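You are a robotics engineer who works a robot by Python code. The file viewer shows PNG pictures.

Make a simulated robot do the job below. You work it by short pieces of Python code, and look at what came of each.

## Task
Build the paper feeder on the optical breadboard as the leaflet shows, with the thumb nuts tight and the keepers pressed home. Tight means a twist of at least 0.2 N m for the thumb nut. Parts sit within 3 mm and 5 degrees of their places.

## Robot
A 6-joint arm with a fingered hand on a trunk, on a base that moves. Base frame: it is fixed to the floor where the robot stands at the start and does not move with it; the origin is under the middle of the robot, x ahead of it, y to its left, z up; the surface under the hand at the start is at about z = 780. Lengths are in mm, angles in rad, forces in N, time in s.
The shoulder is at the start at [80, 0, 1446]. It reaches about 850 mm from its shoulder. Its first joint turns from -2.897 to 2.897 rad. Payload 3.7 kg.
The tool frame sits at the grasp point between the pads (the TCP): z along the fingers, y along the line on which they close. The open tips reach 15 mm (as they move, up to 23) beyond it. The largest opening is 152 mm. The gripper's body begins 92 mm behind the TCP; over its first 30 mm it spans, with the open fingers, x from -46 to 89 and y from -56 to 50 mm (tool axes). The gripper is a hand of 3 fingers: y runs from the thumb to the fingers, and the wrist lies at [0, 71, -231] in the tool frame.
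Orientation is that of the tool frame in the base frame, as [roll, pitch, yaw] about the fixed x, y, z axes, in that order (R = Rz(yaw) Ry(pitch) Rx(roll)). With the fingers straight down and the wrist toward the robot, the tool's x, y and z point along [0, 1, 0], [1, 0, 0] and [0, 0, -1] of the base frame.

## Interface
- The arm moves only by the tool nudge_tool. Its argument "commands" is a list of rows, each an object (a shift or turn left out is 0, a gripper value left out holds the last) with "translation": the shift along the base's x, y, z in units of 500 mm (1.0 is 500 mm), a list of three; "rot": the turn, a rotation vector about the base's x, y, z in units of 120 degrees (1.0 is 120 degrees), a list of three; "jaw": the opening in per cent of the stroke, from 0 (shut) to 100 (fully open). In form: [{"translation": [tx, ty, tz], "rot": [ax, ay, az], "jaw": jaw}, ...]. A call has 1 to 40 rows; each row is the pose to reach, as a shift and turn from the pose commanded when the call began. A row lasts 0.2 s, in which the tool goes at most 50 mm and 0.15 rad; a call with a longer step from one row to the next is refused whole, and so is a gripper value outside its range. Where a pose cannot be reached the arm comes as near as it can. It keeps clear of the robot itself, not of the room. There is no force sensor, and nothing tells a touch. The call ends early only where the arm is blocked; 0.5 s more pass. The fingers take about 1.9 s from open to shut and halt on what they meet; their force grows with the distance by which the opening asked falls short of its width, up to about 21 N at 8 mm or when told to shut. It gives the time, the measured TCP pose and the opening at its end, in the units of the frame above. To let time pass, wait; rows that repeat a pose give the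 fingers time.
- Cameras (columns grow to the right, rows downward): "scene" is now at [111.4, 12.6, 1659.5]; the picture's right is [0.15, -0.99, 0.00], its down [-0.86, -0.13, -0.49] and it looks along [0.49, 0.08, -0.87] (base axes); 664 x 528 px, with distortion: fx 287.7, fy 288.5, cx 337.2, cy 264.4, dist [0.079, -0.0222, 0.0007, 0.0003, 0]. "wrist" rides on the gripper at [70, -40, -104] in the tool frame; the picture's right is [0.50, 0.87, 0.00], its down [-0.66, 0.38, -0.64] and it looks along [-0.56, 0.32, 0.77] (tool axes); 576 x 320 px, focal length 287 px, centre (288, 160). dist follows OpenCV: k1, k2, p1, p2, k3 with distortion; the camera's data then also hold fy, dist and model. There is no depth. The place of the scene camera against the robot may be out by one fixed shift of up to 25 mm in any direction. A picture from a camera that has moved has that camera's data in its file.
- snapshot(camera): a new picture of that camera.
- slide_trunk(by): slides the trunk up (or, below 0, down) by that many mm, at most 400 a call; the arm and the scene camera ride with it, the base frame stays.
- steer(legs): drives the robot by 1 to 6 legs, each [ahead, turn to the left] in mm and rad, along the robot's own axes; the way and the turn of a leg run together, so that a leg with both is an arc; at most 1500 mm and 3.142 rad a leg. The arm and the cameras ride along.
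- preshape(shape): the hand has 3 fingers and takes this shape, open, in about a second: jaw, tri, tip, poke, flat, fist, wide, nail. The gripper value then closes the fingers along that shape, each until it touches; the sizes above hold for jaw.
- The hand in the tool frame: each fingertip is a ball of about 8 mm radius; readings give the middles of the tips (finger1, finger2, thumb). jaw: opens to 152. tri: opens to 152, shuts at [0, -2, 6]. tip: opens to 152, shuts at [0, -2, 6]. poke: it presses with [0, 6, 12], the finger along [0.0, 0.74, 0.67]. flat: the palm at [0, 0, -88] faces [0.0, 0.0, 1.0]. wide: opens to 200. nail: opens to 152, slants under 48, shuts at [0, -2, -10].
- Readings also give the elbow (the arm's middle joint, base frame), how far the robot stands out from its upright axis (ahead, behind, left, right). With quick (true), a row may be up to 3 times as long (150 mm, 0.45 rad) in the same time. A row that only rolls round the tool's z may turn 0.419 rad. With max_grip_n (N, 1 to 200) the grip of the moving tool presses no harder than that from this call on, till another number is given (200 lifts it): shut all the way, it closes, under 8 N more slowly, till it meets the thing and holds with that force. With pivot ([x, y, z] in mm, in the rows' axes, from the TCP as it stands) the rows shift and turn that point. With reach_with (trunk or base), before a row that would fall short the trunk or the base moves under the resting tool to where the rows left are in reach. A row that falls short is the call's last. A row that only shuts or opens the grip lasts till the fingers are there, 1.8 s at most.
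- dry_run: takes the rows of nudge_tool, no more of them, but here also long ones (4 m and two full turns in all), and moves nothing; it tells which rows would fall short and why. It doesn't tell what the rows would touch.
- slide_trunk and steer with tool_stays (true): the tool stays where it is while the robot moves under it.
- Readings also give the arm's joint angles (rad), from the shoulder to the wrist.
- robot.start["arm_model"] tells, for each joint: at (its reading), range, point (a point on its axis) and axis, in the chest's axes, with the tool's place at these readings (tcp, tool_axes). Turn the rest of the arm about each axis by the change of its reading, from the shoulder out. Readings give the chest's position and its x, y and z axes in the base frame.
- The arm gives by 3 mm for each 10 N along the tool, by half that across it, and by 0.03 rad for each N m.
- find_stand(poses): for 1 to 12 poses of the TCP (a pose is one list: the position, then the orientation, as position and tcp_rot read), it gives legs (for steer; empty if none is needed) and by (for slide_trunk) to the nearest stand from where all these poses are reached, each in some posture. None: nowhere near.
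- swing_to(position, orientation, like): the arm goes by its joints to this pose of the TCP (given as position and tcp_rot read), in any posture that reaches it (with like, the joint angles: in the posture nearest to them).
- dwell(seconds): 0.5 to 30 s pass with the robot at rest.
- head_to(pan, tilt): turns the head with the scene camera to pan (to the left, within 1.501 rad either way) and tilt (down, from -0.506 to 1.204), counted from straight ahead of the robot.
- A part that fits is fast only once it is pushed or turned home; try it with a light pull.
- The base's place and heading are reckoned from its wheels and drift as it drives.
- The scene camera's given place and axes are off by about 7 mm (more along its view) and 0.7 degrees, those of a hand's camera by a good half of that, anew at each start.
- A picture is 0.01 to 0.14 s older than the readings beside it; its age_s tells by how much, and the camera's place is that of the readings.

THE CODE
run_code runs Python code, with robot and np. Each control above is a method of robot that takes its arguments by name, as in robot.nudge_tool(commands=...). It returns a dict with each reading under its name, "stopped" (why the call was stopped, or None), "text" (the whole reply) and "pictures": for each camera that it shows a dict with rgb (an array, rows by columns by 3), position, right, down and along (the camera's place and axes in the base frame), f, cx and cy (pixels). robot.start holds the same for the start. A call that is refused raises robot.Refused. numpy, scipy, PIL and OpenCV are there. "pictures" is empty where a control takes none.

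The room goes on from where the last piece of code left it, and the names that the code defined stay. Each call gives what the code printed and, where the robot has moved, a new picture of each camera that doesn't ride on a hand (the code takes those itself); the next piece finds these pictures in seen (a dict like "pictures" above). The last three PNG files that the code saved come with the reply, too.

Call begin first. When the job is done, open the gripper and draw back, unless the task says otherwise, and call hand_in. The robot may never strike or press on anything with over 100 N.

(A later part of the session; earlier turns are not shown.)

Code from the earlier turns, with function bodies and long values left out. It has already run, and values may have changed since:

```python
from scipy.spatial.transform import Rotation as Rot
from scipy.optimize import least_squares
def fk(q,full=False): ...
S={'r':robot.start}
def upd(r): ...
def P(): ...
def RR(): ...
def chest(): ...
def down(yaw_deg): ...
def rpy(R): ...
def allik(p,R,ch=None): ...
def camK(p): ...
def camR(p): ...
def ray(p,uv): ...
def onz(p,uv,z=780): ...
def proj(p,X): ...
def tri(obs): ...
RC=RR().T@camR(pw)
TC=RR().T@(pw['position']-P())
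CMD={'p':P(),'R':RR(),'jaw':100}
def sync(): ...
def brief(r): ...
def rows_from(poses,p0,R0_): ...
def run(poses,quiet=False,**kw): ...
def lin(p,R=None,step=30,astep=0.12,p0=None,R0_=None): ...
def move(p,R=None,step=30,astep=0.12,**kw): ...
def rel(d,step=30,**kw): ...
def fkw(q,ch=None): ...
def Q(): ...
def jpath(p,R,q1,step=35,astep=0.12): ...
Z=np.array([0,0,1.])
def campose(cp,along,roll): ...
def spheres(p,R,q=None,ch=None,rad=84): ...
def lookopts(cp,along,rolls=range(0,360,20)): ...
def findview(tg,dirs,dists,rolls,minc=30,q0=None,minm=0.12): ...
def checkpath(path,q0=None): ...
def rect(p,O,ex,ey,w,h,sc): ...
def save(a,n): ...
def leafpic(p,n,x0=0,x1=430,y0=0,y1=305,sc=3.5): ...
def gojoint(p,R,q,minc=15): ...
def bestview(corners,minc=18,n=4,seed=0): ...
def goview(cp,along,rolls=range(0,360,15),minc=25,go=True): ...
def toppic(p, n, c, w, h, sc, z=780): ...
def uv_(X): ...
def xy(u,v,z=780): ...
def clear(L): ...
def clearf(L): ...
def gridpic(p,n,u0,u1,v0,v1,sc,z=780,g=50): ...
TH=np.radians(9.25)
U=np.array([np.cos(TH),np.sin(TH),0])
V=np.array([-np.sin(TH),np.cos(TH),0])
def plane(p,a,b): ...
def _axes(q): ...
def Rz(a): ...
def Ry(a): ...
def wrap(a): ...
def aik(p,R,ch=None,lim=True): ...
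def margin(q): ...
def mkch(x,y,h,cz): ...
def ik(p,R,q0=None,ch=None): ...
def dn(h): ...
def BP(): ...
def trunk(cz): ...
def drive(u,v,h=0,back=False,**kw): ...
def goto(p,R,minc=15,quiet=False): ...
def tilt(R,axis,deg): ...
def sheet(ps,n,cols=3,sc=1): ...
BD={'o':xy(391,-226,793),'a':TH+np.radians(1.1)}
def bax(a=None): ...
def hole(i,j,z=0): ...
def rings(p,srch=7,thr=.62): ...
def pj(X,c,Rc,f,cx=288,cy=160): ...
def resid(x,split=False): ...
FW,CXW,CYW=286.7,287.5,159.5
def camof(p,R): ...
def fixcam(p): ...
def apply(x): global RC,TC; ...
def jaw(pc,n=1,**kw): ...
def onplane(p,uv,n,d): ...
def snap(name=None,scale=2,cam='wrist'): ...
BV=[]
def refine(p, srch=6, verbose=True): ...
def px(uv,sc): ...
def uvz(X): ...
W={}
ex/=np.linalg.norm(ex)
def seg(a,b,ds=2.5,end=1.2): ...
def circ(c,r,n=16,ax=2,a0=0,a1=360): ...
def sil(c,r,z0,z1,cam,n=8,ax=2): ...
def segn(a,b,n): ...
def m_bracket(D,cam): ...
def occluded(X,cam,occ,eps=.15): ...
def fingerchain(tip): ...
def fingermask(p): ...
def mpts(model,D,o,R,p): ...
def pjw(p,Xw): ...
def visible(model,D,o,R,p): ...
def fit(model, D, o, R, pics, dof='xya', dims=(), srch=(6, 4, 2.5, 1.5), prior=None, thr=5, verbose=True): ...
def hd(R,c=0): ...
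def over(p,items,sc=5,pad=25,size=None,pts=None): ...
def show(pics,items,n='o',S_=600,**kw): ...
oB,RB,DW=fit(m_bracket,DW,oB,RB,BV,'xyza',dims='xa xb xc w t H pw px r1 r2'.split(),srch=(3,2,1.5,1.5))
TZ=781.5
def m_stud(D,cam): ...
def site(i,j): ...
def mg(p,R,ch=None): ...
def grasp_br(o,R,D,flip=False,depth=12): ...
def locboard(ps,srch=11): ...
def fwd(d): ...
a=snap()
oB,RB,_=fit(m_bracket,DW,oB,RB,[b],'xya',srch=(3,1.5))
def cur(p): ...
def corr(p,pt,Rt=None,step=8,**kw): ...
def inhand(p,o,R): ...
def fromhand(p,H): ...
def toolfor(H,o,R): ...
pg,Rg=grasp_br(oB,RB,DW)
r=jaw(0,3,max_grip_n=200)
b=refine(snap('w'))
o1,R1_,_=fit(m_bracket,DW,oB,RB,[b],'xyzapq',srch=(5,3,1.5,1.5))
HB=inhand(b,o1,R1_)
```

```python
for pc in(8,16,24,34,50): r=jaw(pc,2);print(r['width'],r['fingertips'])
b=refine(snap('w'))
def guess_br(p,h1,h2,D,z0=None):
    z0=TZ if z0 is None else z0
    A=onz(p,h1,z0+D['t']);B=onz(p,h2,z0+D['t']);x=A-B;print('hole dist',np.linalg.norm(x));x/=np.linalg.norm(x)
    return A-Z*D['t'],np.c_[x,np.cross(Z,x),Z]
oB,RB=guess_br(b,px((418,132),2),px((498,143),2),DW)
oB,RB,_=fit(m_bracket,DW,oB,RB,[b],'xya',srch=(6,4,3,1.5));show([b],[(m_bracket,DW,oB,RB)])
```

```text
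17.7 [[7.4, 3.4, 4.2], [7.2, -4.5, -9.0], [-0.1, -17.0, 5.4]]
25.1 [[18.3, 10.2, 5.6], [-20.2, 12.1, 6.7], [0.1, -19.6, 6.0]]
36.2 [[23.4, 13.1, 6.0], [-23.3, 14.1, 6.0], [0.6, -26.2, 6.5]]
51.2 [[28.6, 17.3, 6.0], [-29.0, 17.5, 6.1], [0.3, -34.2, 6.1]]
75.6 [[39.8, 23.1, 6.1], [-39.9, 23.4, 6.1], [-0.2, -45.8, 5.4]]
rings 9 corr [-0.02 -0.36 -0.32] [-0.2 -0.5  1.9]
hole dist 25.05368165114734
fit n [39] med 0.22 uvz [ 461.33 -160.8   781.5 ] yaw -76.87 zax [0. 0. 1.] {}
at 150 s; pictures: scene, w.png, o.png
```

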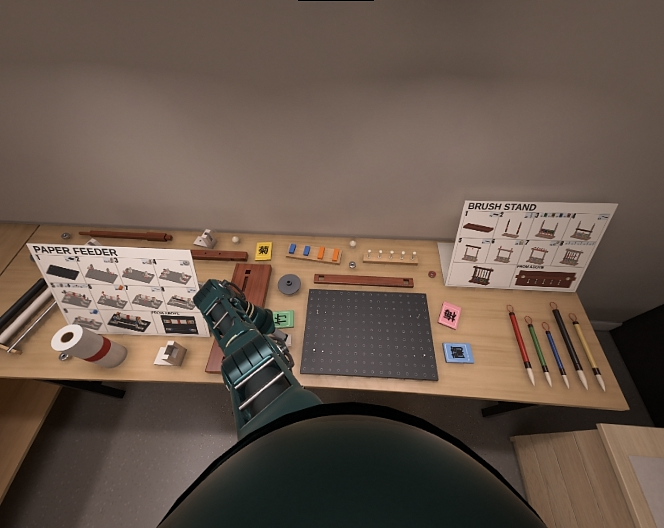

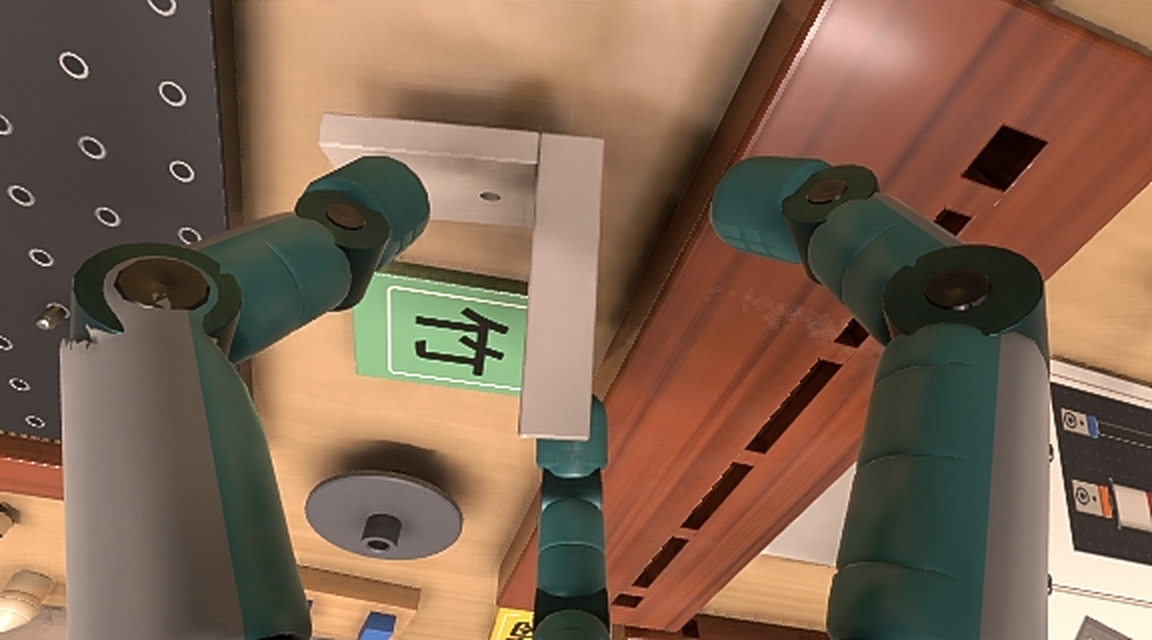

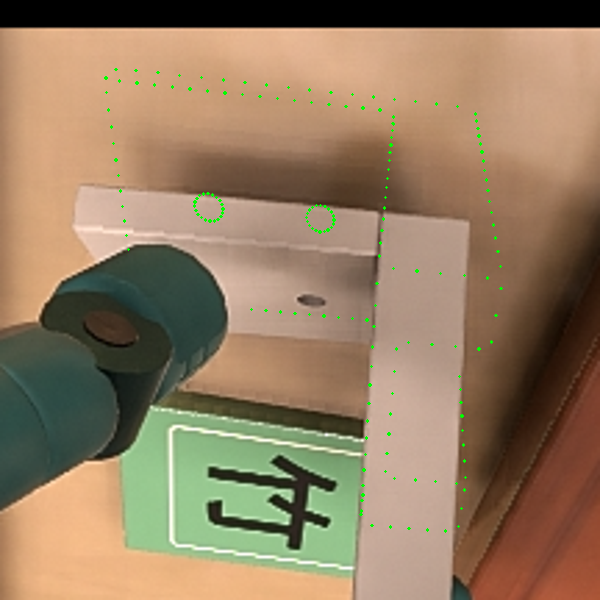

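```python
def pnp(p,Xs,uvs,o,R,sc=2):
    Xs=np.array(Xs,float);uvs=px(uvs,sc)
    def f(x): return (pjw(p,Xs@(Rot.from_rotvec(x[3:]).as_matrix()@R).T+o+x[:3])-uvs).ravel()
    s=least_squares(f,np.zeros(6));print('pnp res',np.abs(s.fun).max().round(2));return o+s.x[:3],Rot.from_rotvec(s.x[3:]).as_matrix()@R
D=DW
oT,RT=pnp(b,[(D['xa'],-D['w'],0),(D['xa'],-D['w'],D['t']),(D['xc'],-D['w'],0),(D['xc'],-D['w'],D['H']),(D['xb'],-D['w'],D['H']),(D['xb'],-D['w'],D['t']),(-25,0,D['t'])],[(324,114),(320,146),(603,138),(589,437),(520,433),(537,163),(490,196)],oB,RB)
oT,RT,_=fit(m_bracket,DW,oT,RT,[b],'xyzapq',srch=(2,1.5))
print('tilt',np.degrees(np.arccos(RT[2,2])))
for x in(D['xa'],D['xc']):
    for y in(-25,25):
        for z in(0,D['H']): print((x,y,z),uvz(oT+RT@[x,y,z]))
a,Rt=cur(b)
for tip in b['tips']: print([ (RT.T@(a+Rt@c-oT)).round(0) for c,_ in fingerchain(tip)])
show([b],[(m_bracket,DW,oT,RT)])
```

```text
pnp res 0.73
fit n [136] med 0.19 uvz [ 470.38 -159.38  795.36] yaw -76.3 zax [0.573 0.249 0.781] {}
tilt 38.63677246118396
(np.float64(19.268561385639828), -25, 0) [ 455.935 -182.608  811.12 ]
(np.float64(19.268561385639828), -25, np.float64(82.15528674604904)) [ 505.653 -169.983  875.293]
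(np.float64(19.268561385639828), 25, 0) [ 493.939 -173.595  779.903]
(np.float64(19.268561385639828), 25, np.float64(82.15528674604904)) [ 543.657 -160.97   844.076]
(np.float64(-57.33011326462836), -25, 0) [ 437.8   -108.19   810.529]
(np.float64(-57.33011326462836), -25, np.float64(82.15528674604904)) [487.518 -95.565 874.702]
(np.float64(-57.33011326462836), 25, 0) [475.804 -99.176 779.312]
(np.float64(-57.33011326462836), 25, np.float64(82.15528674604904)) [525.522 -86.551 843.485]
[array([-87., -53.,  30.]), array([-98., -71.,  41.]), array([-100.,  -94.,   66.]), array([ -75., -116.,  121.])]
[array([-55.,   4.,  75.]), array([-56.,   1.,  99.]), array([-56., -17., 127.]), array([-52., -77., 153.])]
[array([ -8., -47.,  35.]), array([  4., -63.,  46.]), array([  8., -86.,  72.]), array([ -19., -112.,  124.])]
at 150 s; pictures: o.png
```

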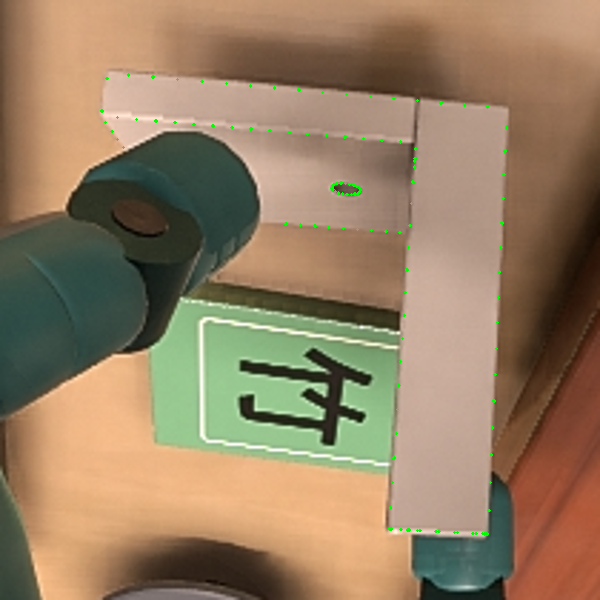

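```python
ax=RT[:,0].copy();ax[2]=0;ax/=np.linalg.norm(ax)
piv=oT+RT@[-55,DW['w'],0];tip0=a+Rt@b['tips'][1]
T=np.degrees(np.arccos(RT[2,2]));sgn=1 if tilt(RT,ax,5)[2,2]>RT[2,2] else -1
poses=[]
for t in np.linspace(0,1,17)[1:]:
    Rk=tilt(RT,ax,sgn*T*t);loc=np.array([0,4-5*t-DW['w'],75+4*t])
    poses.append((CMD['p']+piv+Rk@loc-tip0,CMD['R']))
print([uvz(x[0]).round(0) for x in poses[::3]],[mg(*x) for x in poses[::3]])
print(mg(poses[-1][0]+Z*25,CMD['R']))
```

```text
[array([ 458., -110.,  859.]), array([ 448., -112.,  863.]), array([ 438., -114.,  866.]), array([ 428., -117.,  867.]), array([ 417., -120.,  867.]), array([ 406., -122.,  865.])] [0.15, 0.09, 0.05, 0.01, -0.01, -0.03]
-0.13
at 150 s; pictures: none, as the robot has not moved
```

```python
poses=[];lv=tip0-a
for t in np.linspace(0,1,21)[1:]:
    Rk=tilt(RT,ax,sgn*T*t);loc=np.array([0,4-5*t-DW['w'],75+4*t]);dR=tilt(np.eye(3),V,-10*t)
    poses.append((CMD['p']+piv+Rk@loc-tip0+lv-dR@lv,dR@CMD['R']))
m=[mg(*x) for x in poses[::4]]+[mg(poses[-1][0]+Z*25,poses[-1][1])];print(m)
if min(m)>0:
    run(poses[:10]);c1=snap();run(poses[10:]);c2=snap();sheet([c1['rgb'],c2['rgb']],'c',2,1.5)
```

```text
[0.15, 0.09, 0.06, 0.04, 0.03, -0.07]
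at 150 s; pictures: none, as the robot has not moved
```

```python
poses=[]
for t in np.linspace(0,1,21)[1:]:
    Rk=tilt(RT,ax,sgn*T*t);loc=np.array([0,4-5*t-DW['w'],75+4*t]);dR=tilt(tilt(np.eye(3),V,-6*t),Z,15*t)
    poses.append((CMD['p']+piv+Rk@loc-tip0+lv-dR@lv,dR@CMD['R']))
m=[mg(*x) for x in poses[::4]]+[mg(poses[-1][0]+Z*25,poses[-1][1])];print(m)
if min(m)>0:
    run(poses[:10]);c1=snap();run(poses[10:]);c2=snap();sheet([c1['rgb'],c2['rgb']],'c',2,1.5)
```

```text
[0.15, 0.11, 0.08, 0.08, 0.08, 0.01]
t152.8 pos [452.1, -49.1, 864.1] rot [3.127, 0.052, -3.041] w 75.6 q [-0.771, 0.356, 0.0, 1.077, -0.483, -1.925, -0.733] cz 1474.3  
t155.2 pos [428.3, -66.4, 860.5] rot [3.116, 0.104, -2.914] w 76.0 q [-0.834, 0.206, 0.0, 1.285, -0.546, -1.909, -0.799] cz 1474.3
at 155 s; pictures: scene, c.png
```

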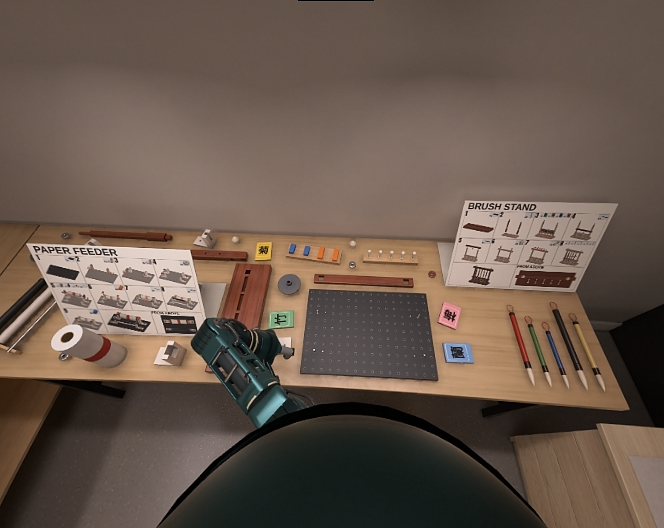

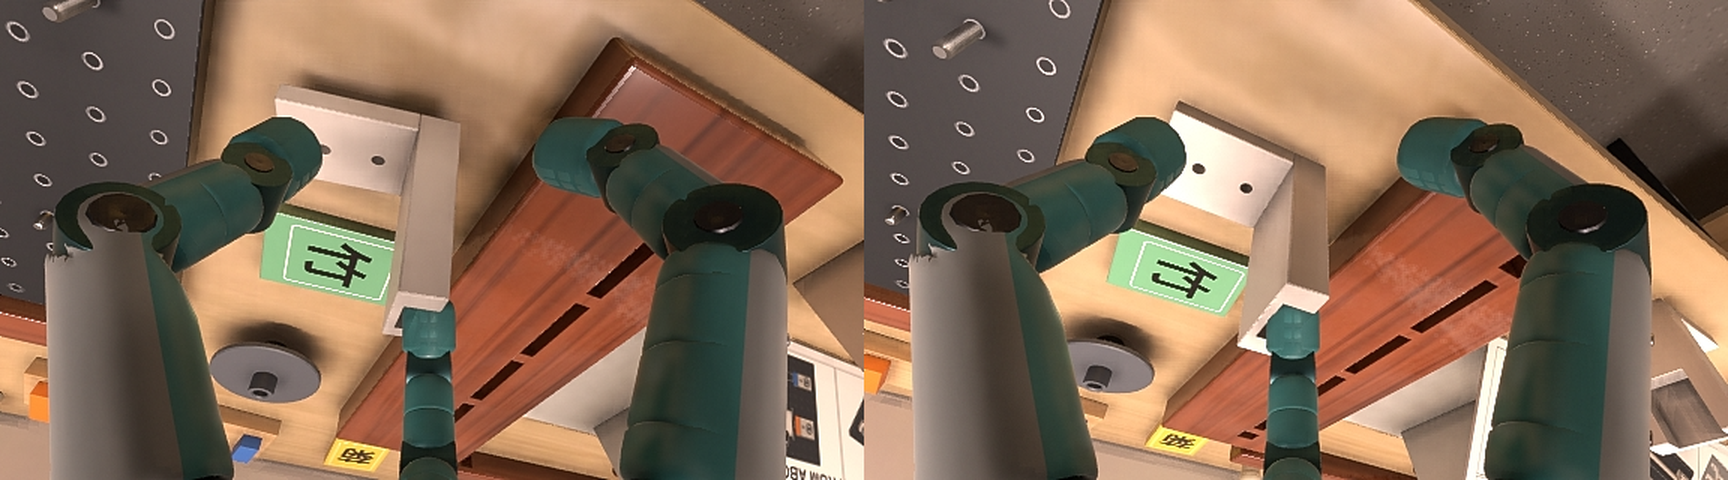

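```python
rel([0,0,22],6)
goto(xy(445,-130,905),dn(125));b=refine(snap('w'))
oB,RB=oT+0,tilt(RT,ax,sgn*T);x=RB[:,0].copy();x[2]=0;x/=np.linalg.norm(x);RB=np.c_[x,np.cross(Z,x),Z];oB=piv-RB@[-55,DW['w'],0];oB[2]=TZ
oB,RB,_=fit(m_bracket,DW,oB,RB,[b],'xya',srch=(8,5,3,1.5));show([b],[(m_bracket,DW,oB,RB)])
def grasp_br(o,R,D,phi=300,hz=36):
    t=D['xb']-D['xc'];r=(t/2+8)/.866;h=hd(R)-90+phi;Rg=dn(h)
    s={0:270,60:150,240:150,300:30,120:30,180:270}[phi];sd=Rg@[np.cos(np.radians(s)),np.sin(np.radians(s)),0]
    return o+R@np.array([(D['xb']+D['xc'])/2,0,hz+6])+sd*(D['w']+8-r),Rg
pg,Rg=grasp_br(oB,RB,DW);print(uvz(pg),hd(Rg,1),[mg(pg+Z*h,Rg) for h in(0,40,80)])
p_,R_=grasp_br(*site(7,14),DW);print([mg(p_+Z*h,R_) for h in(0,40,80)])
e,_=tri([(BV[1],px((625,282),2.5)),(BV[1],px((625,282),2.5))]) if 0 else (0,0)
print('pocket bottom', [ (RB.T@(onplane(BV[1],uv,-ex,-ex@(W['tf1']))-W['h'])+[0,0,9]).round(1) for uv in[px((591,253),2.5),px((645,187),2.5),px((615,215),2.5)]])
```

```text
t156.4 pos [429.1, -67.3, 882.5] rot [3.118, 0.104, -2.914] w 76.0 q [-0.831, 0.194, 0.0, 1.386, -0.565, -1.983, -0.853] cz 1474.3  
t157.9 pos [461.9, -58.8, 904.9] rot [3.14, 0.004, -2.371] w 76.0 q [-0.78, 0.223, 0.0, 1.433, -0.695, -1.77, -1.461] cz 1474.3  
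few rings 3
fit n [216] med 0.17 uvz [ 461.97 -159.    781.5 ] yaw -82.99 zax [0. 0. 1.] {}
[ 442.66  -112.384  823.5  ] 127.01050654231196 [0.52, 0.38, 0.25]
[0.86, 0.74, 0.65]
pocket bottom [array([-58.2,   5.9,  48.1]), array([-49.9,  31.2,  50.4]), array([-54.6,  16.9,  38.6])]
at 158 s; pictures: scene, w.png, o.png
```

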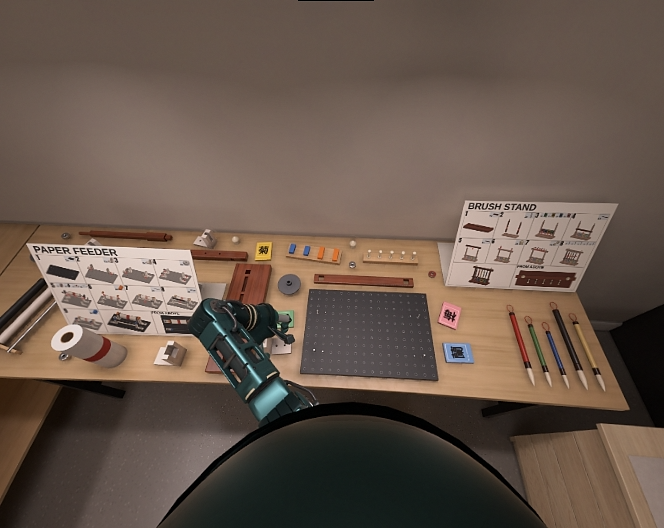

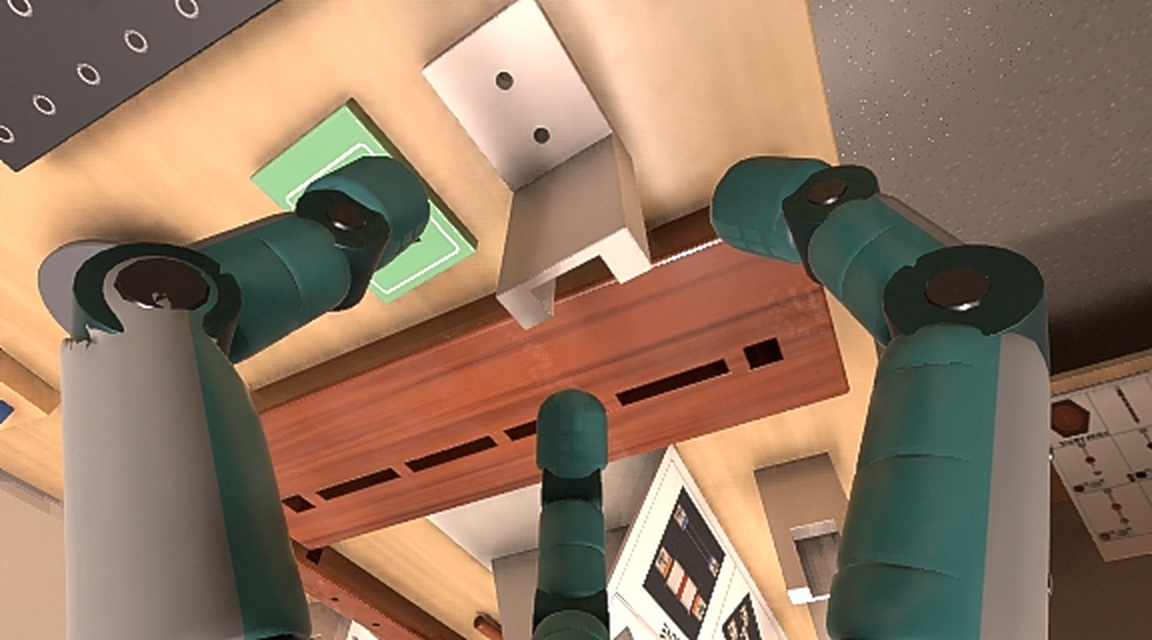

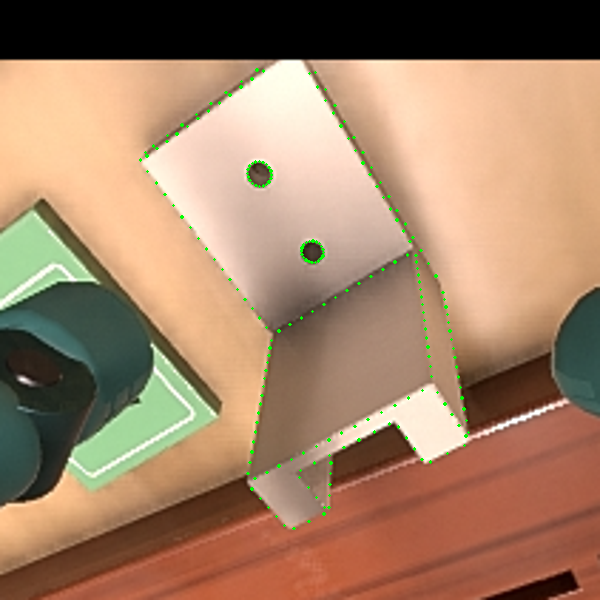

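```python
def pcr(r): return max(0,(r-8)/.76)
def tipr(r=None): t=np.array((r or S['r'])['fingertips']);return np.c_[np.hypot(t[:,0],t[:,1]),t[:,2]].round(1).tolist()
jaw(32)
pg,Rg=grasp_br(oB,RB,DW,300,34)
move(pg+Z*70,Rg);move(pg,Rg,15)
b=refine(snap())
oB,RB,_=fit(m_bracket,DW,oB,RB,[b],'xya',srch=(5,3,1.5));pg,Rg=grasp_br(oB,RB,DW,300,34)
print('err',(pg-cur(b)[0]).round(1));corr(b,pg,Rg)
for r_ in(22,18,14): jaw(pcr(r_),2);print(tipr())
b=refine(snap('w'))
o1,R1_,_=fit(m_bracket,DW,oB,RB,[b],'xyzapq',srch=(5,3,1.5,1.5));HB=inhand(b,o1,R1_);print(HB)
show([b],[(m_bracket,DW,o1,R1_)])
```

```text
t159.8 pos [456.9, -40.2, 892.6] rot [3.139, 0.003, -2.337] w 48.5 q [-0.82, 0.258, 0.0, 1.332, -0.688, -1.721, -1.412] cz 1474.3  
t161.3 pos [457.5, -40.2, 823.5] rot [3.139, 0.003, -2.339] w 48.5 q [-0.819, 0.328, 0.0, 0.953, -0.681, -1.48, -1.218] cz 1474.3  
few rings 0
fit n [191] med 0.39 uvz [ 462.84 -157.99  781.5 ] yaw -83.45 zax [0. 0. 1.] {}
err [-1.5  1.8 -2. ]
t161.9 pos [456.0, -39.3, 819.9] rot [-3.136, 0.0, -2.338] w 48.5 q [-0.829, 0.344, 0.0, 0.911, -0.686, -1.473, -1.197] cz 1474.3  
[[18.1, 5.5], [18.4, 5.4], [19.0, 6.7]]
[[16.1, 3.7], [15.8, 3.3], [17.8, 5.1]]
[[14.0, 3.4], [15.8, 3.3], [16.4, 6.1]]
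few rings 0
fit n [172] med 0.24 uvz [ 463.04 -159.26  781.91] yaw -83.74 zax [ 0.022 -0.002  1.   ] {}
(array([ 12.274, -48.93 ,  38.194]), array([[ 0.506, -0.862, -0.012],
       [-0.862, -0.506, -0.023],
       [ 0.014,  0.022, -1.   ]]))
at 165 s; pictures: scene, w.png, o.png
```

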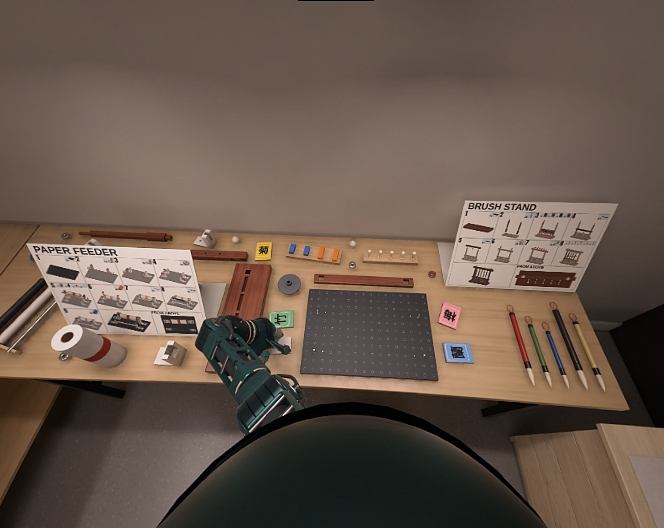

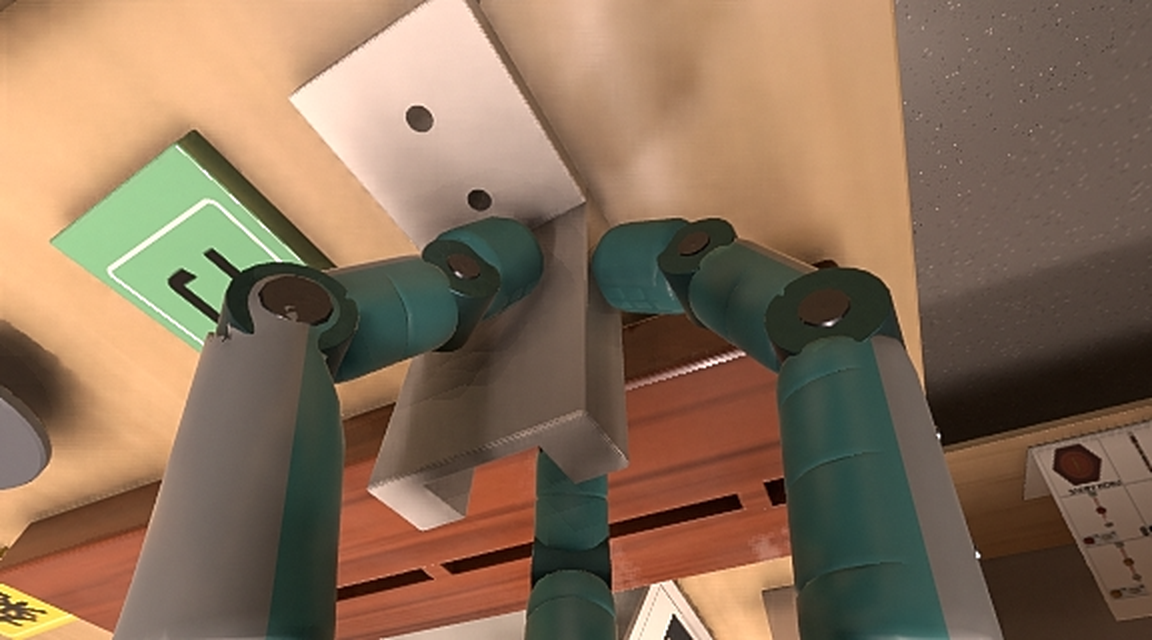

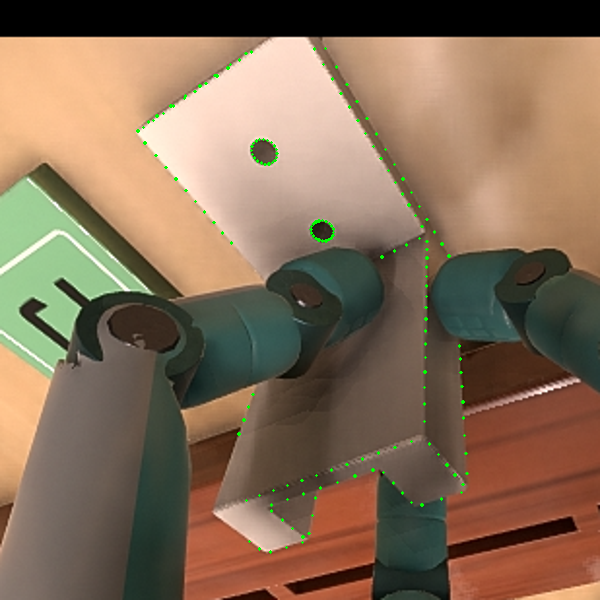

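```python
rel([0,0,10],5);rel([0,0,55],20)
oS,RS=site(7,14)
pt,Rt=toolfor(HB,oS+Z*32,RS)
print(checkpath(lin(pt+Z*10,Rt)))
move(pt+Z*10,Rt);move(pt,Rt)
def held(model,D,H,name=None,srch=(4,2.5,1.5,1.5),dof='xyzapq',prior=None):
    b=refine(snap(name));o,R=fromhand(b,H)
    o,R,_=fit(model,D,o,R,[b],dof,srch=srch,prior=prior);return b,o,R,inhand(b,o,R)
def perr(o,R,oS,RS): print('  err u,v,z',(uvz(o)-uvz(oS)).round(2),'rot deg',np.degrees(RS.T@Rot.from_matrix(R@RS.T).as_rotvec()).round(2))
b,o1,R1_,HB=held(m_bracket,DW,HB,'w');perr(o1,R1_,oS,RS)
show([b],[(m_bracket,DW,o1,R1_)],pts=[oS+Z*21.5,oS])
```

```text
t166.2 pos [455.0, -37.0, 829.6] rot [-3.136, -0.002, -2.34] w 24.2 q [-0.831, 0.328, 0.0, 0.977, -0.682, -1.513, -1.229] cz 1474.3  
t167.3 pos [453.9, -39.4, 884.6] rot [-3.136, -0.002, -2.338] w 24.3 q [-0.829, 0.267, 0.0, 1.288, -0.689, -1.705, -1.386] cz 1474.3  
({'leaf': 119, 'roll': 349, 'table': 80, 'wall': 275}, 0, array([ 0.344,  0.274,  0.   ,  1.245, -0.532, -0.997, -2.249]))
t171.0 pos [641.9, -428.9, 878.4] rot [-3.117, 0.017, -2.428] w 24.8 q [0.342, 0.281, 0.0, 1.236, -0.532, -0.993, -2.246] cz 1474.3  
t171.7 pos [640.6, -428.4, 869.0] rot [-3.117, 0.017, -2.428] w 24.6 q [0.342, 0.284, 0.0, 1.192, -0.546, -0.958, -2.22] cz 1474.3  
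rings 80 corr [ 0.56  0.57 -1.48] [-0.3  2.4  3.5]
fit n [162] med 0.26 uvz [ 580.46 -573.46  830.22] yaw -88.49 zax [ 0.009 -0.013  1.   ] {}
  err u,v,z [ 3.    1.76 31.8 ] rot deg [-0.39  0.84  0.3 ]
at 172 s; pictures: scene, w.png, o.png
```

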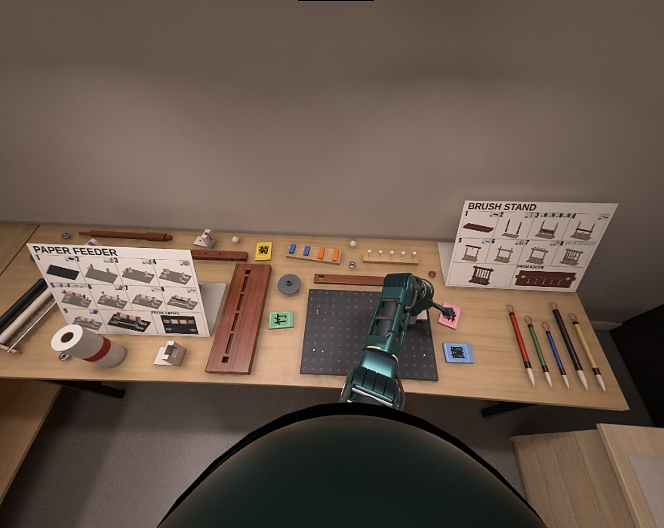

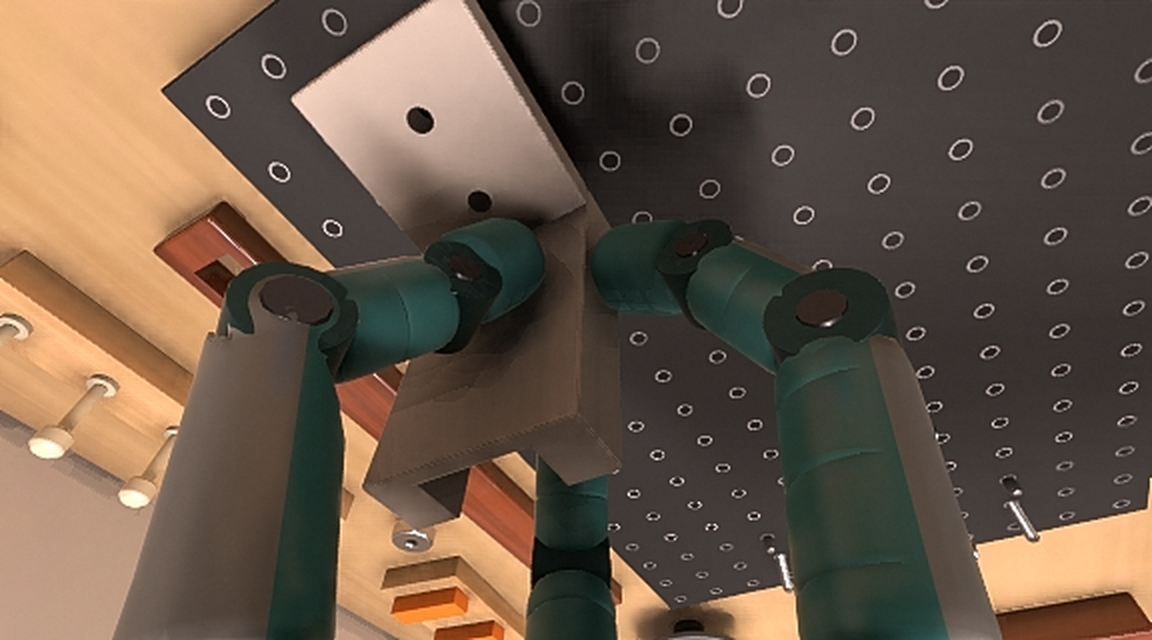

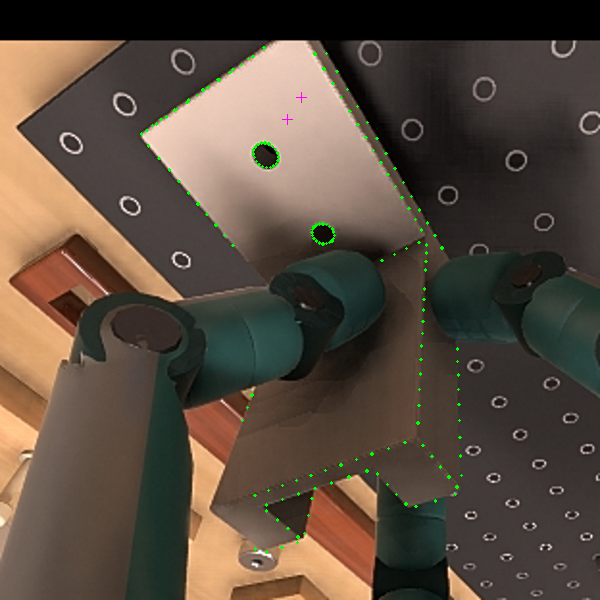

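```python
def shift_part(o,R,ot,Rt,rot=True,g=1,step=6,quiet=True):
    dR=Rot.from_rotvec(Rot.from_matrix(Rt@R.T).as_rotvec()*g).as_matrix() if rot else np.eye(3)
    return move(o+(ot-o)*g+dR@(CMD['p']-o),dR@CMD['R'],step,quiet=quiet)
for k in range(4):
    shift_part(o1,R1_,oS+Z*25,RS)
    b,o1,R1_,HB=held(m_bracket,DW,HB,srch=(2,1.5));perr(o1,R1_,oS,RS)
```

```text
rings 77 corr [ 0.8   0.42 -0.98] [-0.5 -0.1  0.8]
fit n [166] med 0.27 uvz [ 577.03 -576.05  823.21] yaw -88.99 zax [-0.003 -0.001  1.   ] {}
  err u,v,z [-0.42 -0.82 24.79] rot deg [ 0.18  0.03 -0.2 ]
rings 76 corr [ 0.29  1.83 -0.78] [2.4 0.2 2.4]
fit n [167] med 0.28 uvz [ 577.65 -574.9   823.14] yaw -88.44 zax [ 0.003 -0.001  1.   ] {}
  err u,v,z [ 0.2   0.32 24.71] rot deg [-0.14  0.1   0.34]
rings 77 corr [ 0.05  0.82 -0.38] [-1.   0.6  4. ]
fit n [166] med 0.23 uvz [ 577.23 -575.05  823.22] yaw -89.0 zax [-0.011  0.     1.   ] {}
  err u,v,z [-0.23  0.17 24.79] rot deg [ 0.63 -0.12 -0.21]
rings 82 corr [ 0.59  0.68 -0.02] [0.9 1.1 1.9]
fit n [164] med 0.28 uvz [ 578.2  -575.09  823.75] yaw -88.9 zax [-0.002 -0.001  1.   ] {}
  err u,v,z [ 0.74  0.13 25.32] rot deg [ 0.14  0.01 -0.11]
at 175 s; pictures: scene
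```

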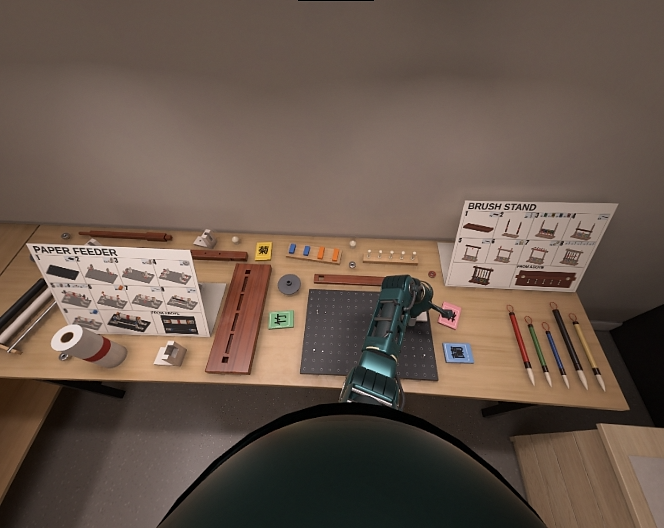

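```python
def quietly(f,*a,**k):
    import io,contextlib
    with contextlib.redirect_stdout(io.StringIO()): return f(*a,**k)
def descend(model,D,oS,RS,hs,g=.6,tol=1.3,**kw):
    global b,o1,R1_,HB
    for h in hs:
        d=(oS-o1)*g;d[2]=oS[2]+h-o1[2];move(CMD['p']+d,None,3,quiet=True);H0=HB
        b,o1,R1_,HB=quietly(held,model,D,HB,srch=(3,1.5),**kw)
        print(h,'slip',(HB[0]-H0[0]).round(1),'lag',(cur(b)[0]-CMD['p']).round(1),end='');perr(o1,R1_,oS,RS)
        if o1[2]-oS[2]-h>tol: print('BLOCKED');return False
    return True
ok=descend(m_bracket,DW,oS,RS,[23,21,19,17,14,11])
snap('w');
```

```text
23 slip [-0.1 -0.1 -0.3] lag [ 2.7  1.5 -0.4]  err u,v,z [ 0.76  0.06 23.23] rot deg [ 0.53  0.05 -0.1 ]
21 slip [ 0.2 -0.  -0.2] lag [ 1.9  1.4 -0.6]  err u,v,z [-0.65 -0.15 20.95] rot deg [ 0.14 -0.47 -0.26]
19 slip [-0.2 -0.   0.2] lag [ 1.7  1.2 -0.5]  err u,v,z [-0.26 -0.13 18.89] rot deg [ 0.54 -0.2  -0.17]
17 slip [-0.3 -0.   0.3] lag [ 1.8  1.  -0.6]  err u,v,z [ 0.28 -0.09 16.73] rot deg [ 1.23  0.38 -0.09]
14 slip [0.  0.  0.1] lag [ 1.9  1.  -1. ]  err u,v,z [ 0.11 -0.05 13.43] rot deg [ 1.    0.42 -0.03]
11 slip [0. 0. 0.] lag [2.2 0.9 0.3]  err u,v,z [ 0.3  -0.15 12.3 ] rot deg [ 0.96  0.39 -0.04]
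BLOCKED
at 179 s; pictures: scene, w.png
```

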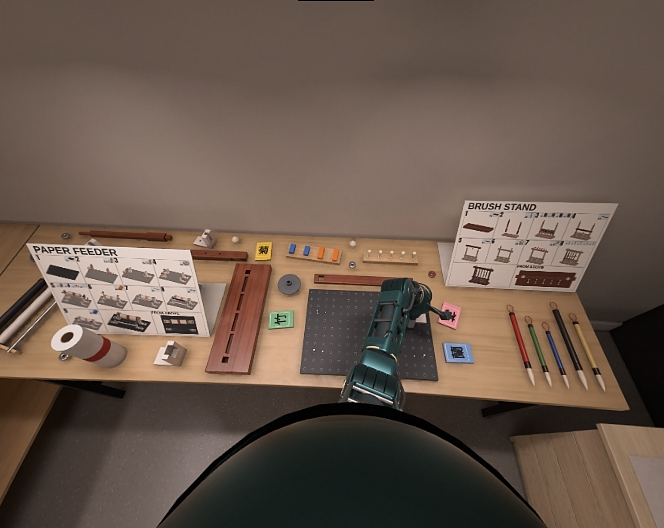

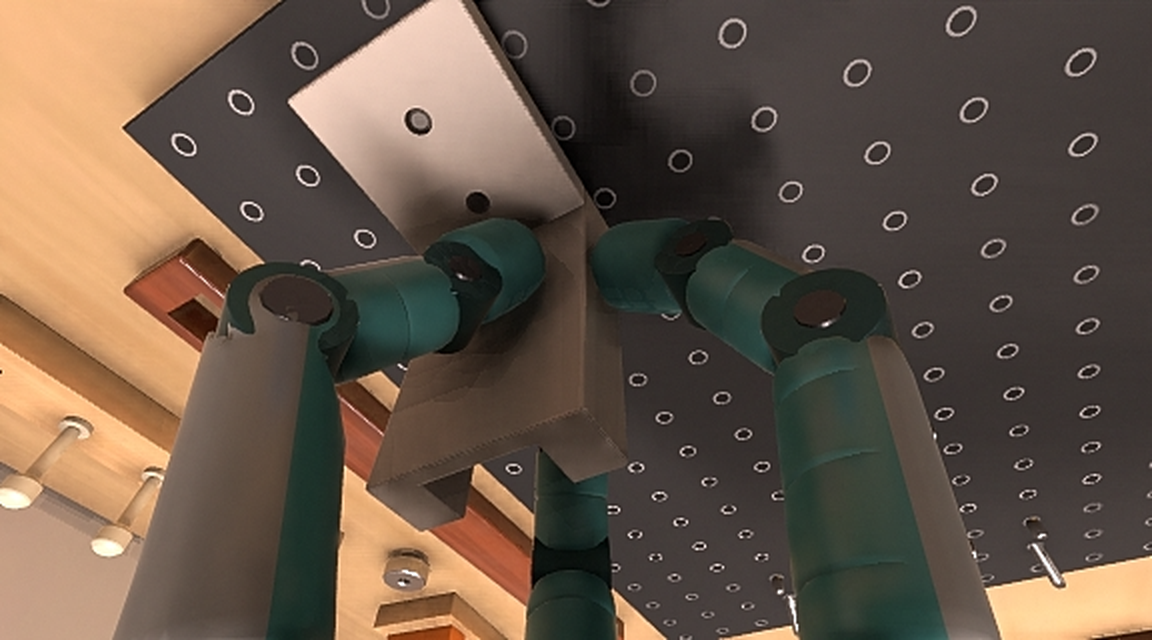

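```python
shift_part(o1,R1_,oS+Z*12.3,RS,g=.8)
b,o1,R1_,HB=quietly(held,m_bracket,DW,HB);perr(o1,R1_,oS,RS)
ok=descend(m_bracket,DW,oS,RS,[9.5,7.5,5.5,3,1,-.5],g=.3,tol=1.8)
snap('w');
```

```text
err u,v,z [-0.14 -0.58 12.13] rot deg [-0.11 -0.11 -0.04]
9.5 slip [-0.  0.  0.] lag [1.9 1.2 0.5]  err u,v,z [-0.31  0.34  9.93] rot deg [-0.11 -0.12 -0.08]
7.5 slip [-0. -0.  0.] lag [ 1.8  1.1 -0.5]  err u,v,z [-0.37  0.15  6.47] rot deg [-0.17 -0.14 -0.05]
5.5 slip [-0.  -0.2 -0.5] lag [ 1.7  1.  -0. ]  err u,v,z [-0.16  0.01  6.49] rot deg [ 0.09 -0.54 -0.14]
3 slip [0.3 0.3 0.2] lag [ 2.   1.1 -0.3]  err u,v,z [-0.33  0.11  2.47] rot deg [-0.53 -0.26 -0.15]
1 slip [-0.3 -0.1 -0.1] lag [2.  1.  0.3]  err u,v,z [0.12 0.06 1.72] rot deg [-0.17 -0.4  -0.12]
-0.5 slip [-0.2  0.3  0.1] lag [2.  0.8 1.9]  err u,v,z [0.19 0.08 0.99] rot deg [ 0.43  0.39 -0.22]
at 184 s; pictures: scene, w.png
```

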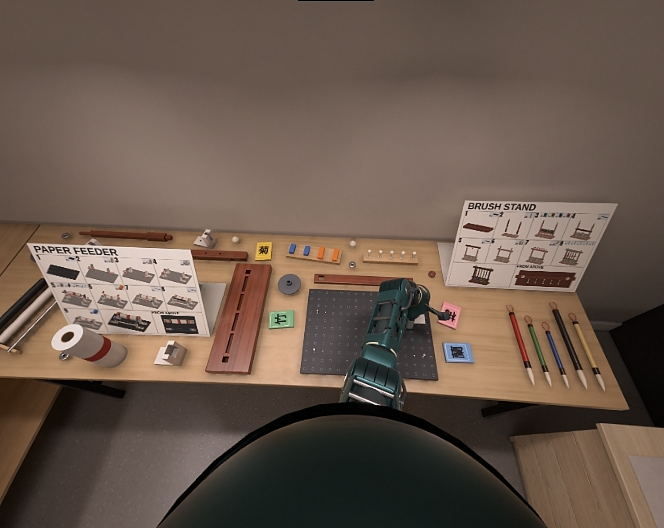

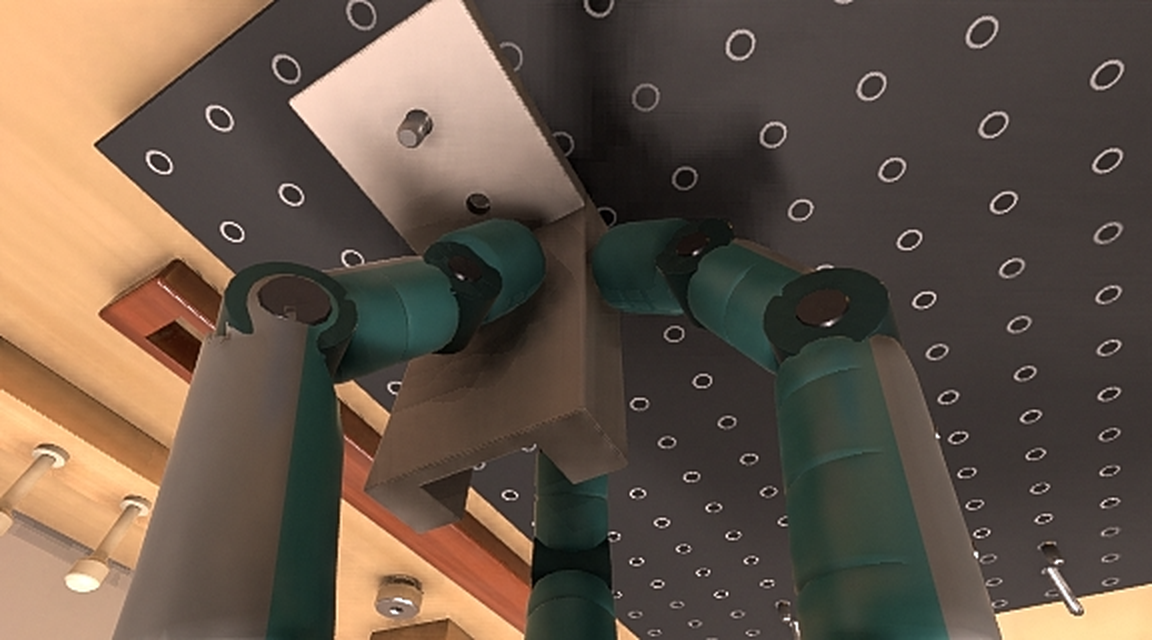

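```python
rel([0,0,-1]);jaw(22,2);jaw(34,2);rel([0,0,75],15)
jaw(70)
vs=[refine(snap())]
for u,v,z,h,a_,b_ in[(560,-500,915,-130,0,0),(570,-560,910,-100,0,0)]:
    if goto(xy(u,v,z),tilt(tilt(dn(h),U,a_),V,-b_),quiet=True): vs.append(refine(snap()))
D2=dict(DW);D2['t']+=1;D2['H']+=1
o2,R2_,D2=fit(m_bracket,D2,oS,RS,vs,'xya',dims='xa xb xc w t H pw px'.split(),srch=(3,2,1.5,1.5));perr(o2,R2_,oS,RS)
show(vs,[(m_bracket,D2,o2,R2_)],pad=8)
```

```text
t184.7 pos [637.7, -430.8, 837.1] rot [-3.109, -0.01, -2.435] w 24.9 q [0.332, 0.328, 0.0, 0.997, -0.646, -0.853, -2.093] cz 1473.6  
t188.5 pos [638.3, -430.3, 909.4] rot [-3.109, -0.012, -2.435] w 53.3 q [0.33, 0.267, 0.0, 1.372, -0.531, -1.119, -2.304] cz 1473.9  
rings 97 corr [ 0.41 -0.09 -0.4 ] [-0.3  0.2  1.9]
rings 89 corr [0.15 2.89 0.04] [ 0.5 -2.4  4. ]
rings 50 corr [-0.34 -0.16 -0.32] [-2.4  0.5  3.1]
fit n [194, 181, 188] med 0.15 uvz [ 577.65 -575.17  798.42] yaw -89.11 zax [0. 0. 1.] {'xa': 19.32, 'xb': -39.59, 'xc': -57.54, 'w': 24.82, 't': 9.75, 'H': 82.67, 'pw': 13.34, 'px': -43.63}
  err u,v,z [0.2  0.05 0.  ] rot deg [ 0.    0.   -0.32]
at 200 s; pictures: scene, o.png
```

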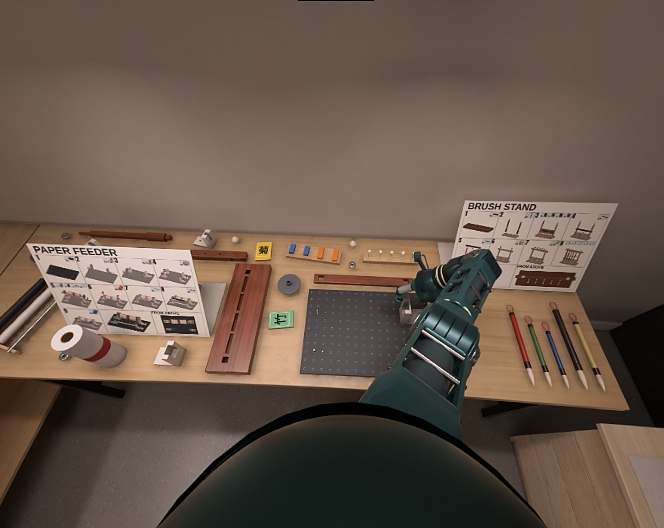

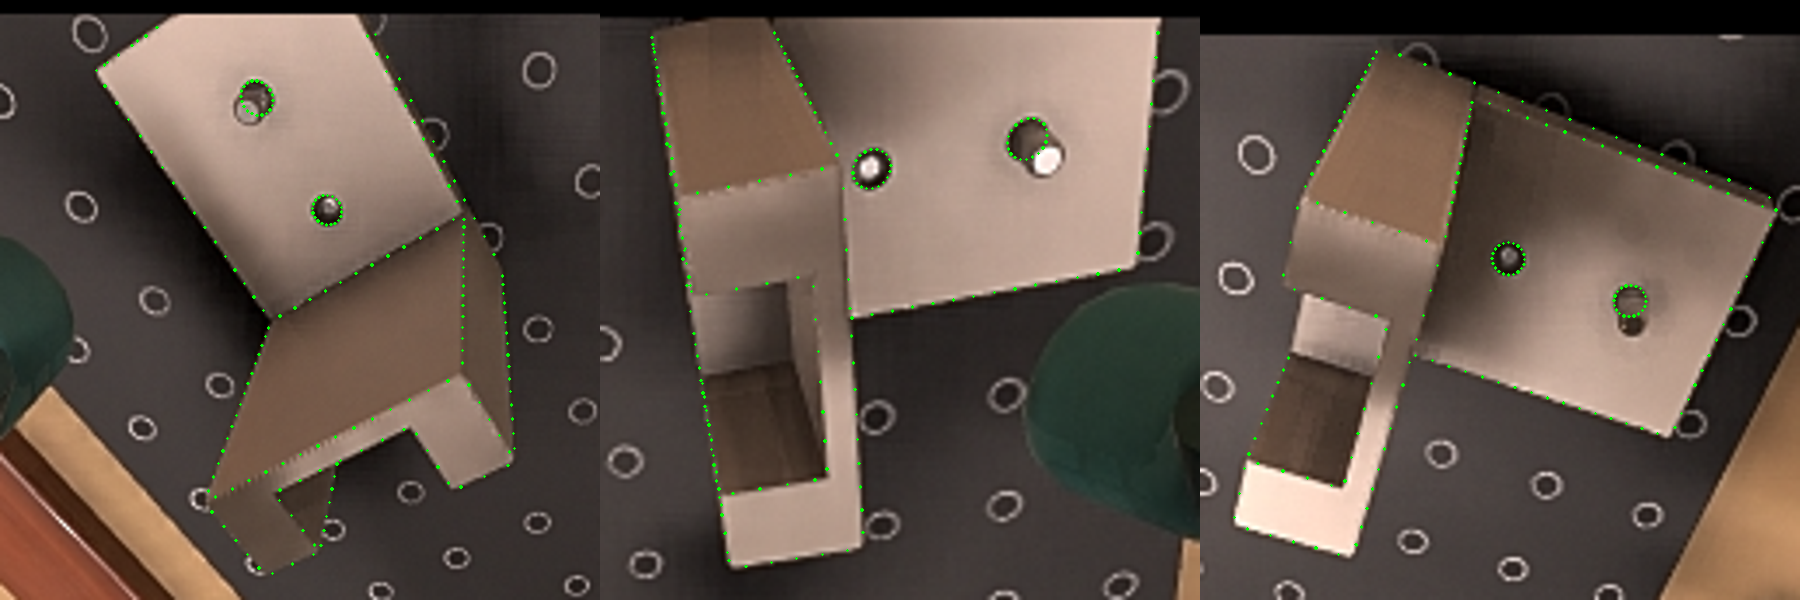

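```python
DW.update(D2);TZ=780.6
def rh(h): return down(h+np.degrees(BP()[2]))   # heading relative to the base
def bxy(x,y,z): c,C=chest();p=c+C@[x,y,0];p[2]=z;return p
goto(bxy(430,0,1080),rh(-140))
fwd(-350)
r=upd(robot.head_to(pan=0,tilt=0.8))
goto(bxy(330,-300,1080),rh(-175))
trunk(1200)
s2=snap('s',2,'scene')
```

```text
t202.4 pos [545.8, -252.9, 1078.8] rot [-3.141, -0.004, -0.674] w 103.0 q [0.162, 0.169, 0.0, 2.211, 0.527, -1.834, 2.571] cz 1473.9  
[-280.034 -360.778] 2.8 None
t208.4 pos [165.0, -629.5, 1083.0] rot [-3.14, 0.003, -1.272] w 103.0 q [1.049, 0.316, 0.0, 2.007, 0.67, -1.904, 2.365] cz 1473.2  
t212.2 pos [164.5, -630.6, 812.0] rot [-3.14, -0.001, -1.27] w 103.0 q [1.049, 0.316, 0.0, 2.009, 0.668, -1.906, 2.365] cz 1200.3
at 212 s; pictures: scene, s.png
```

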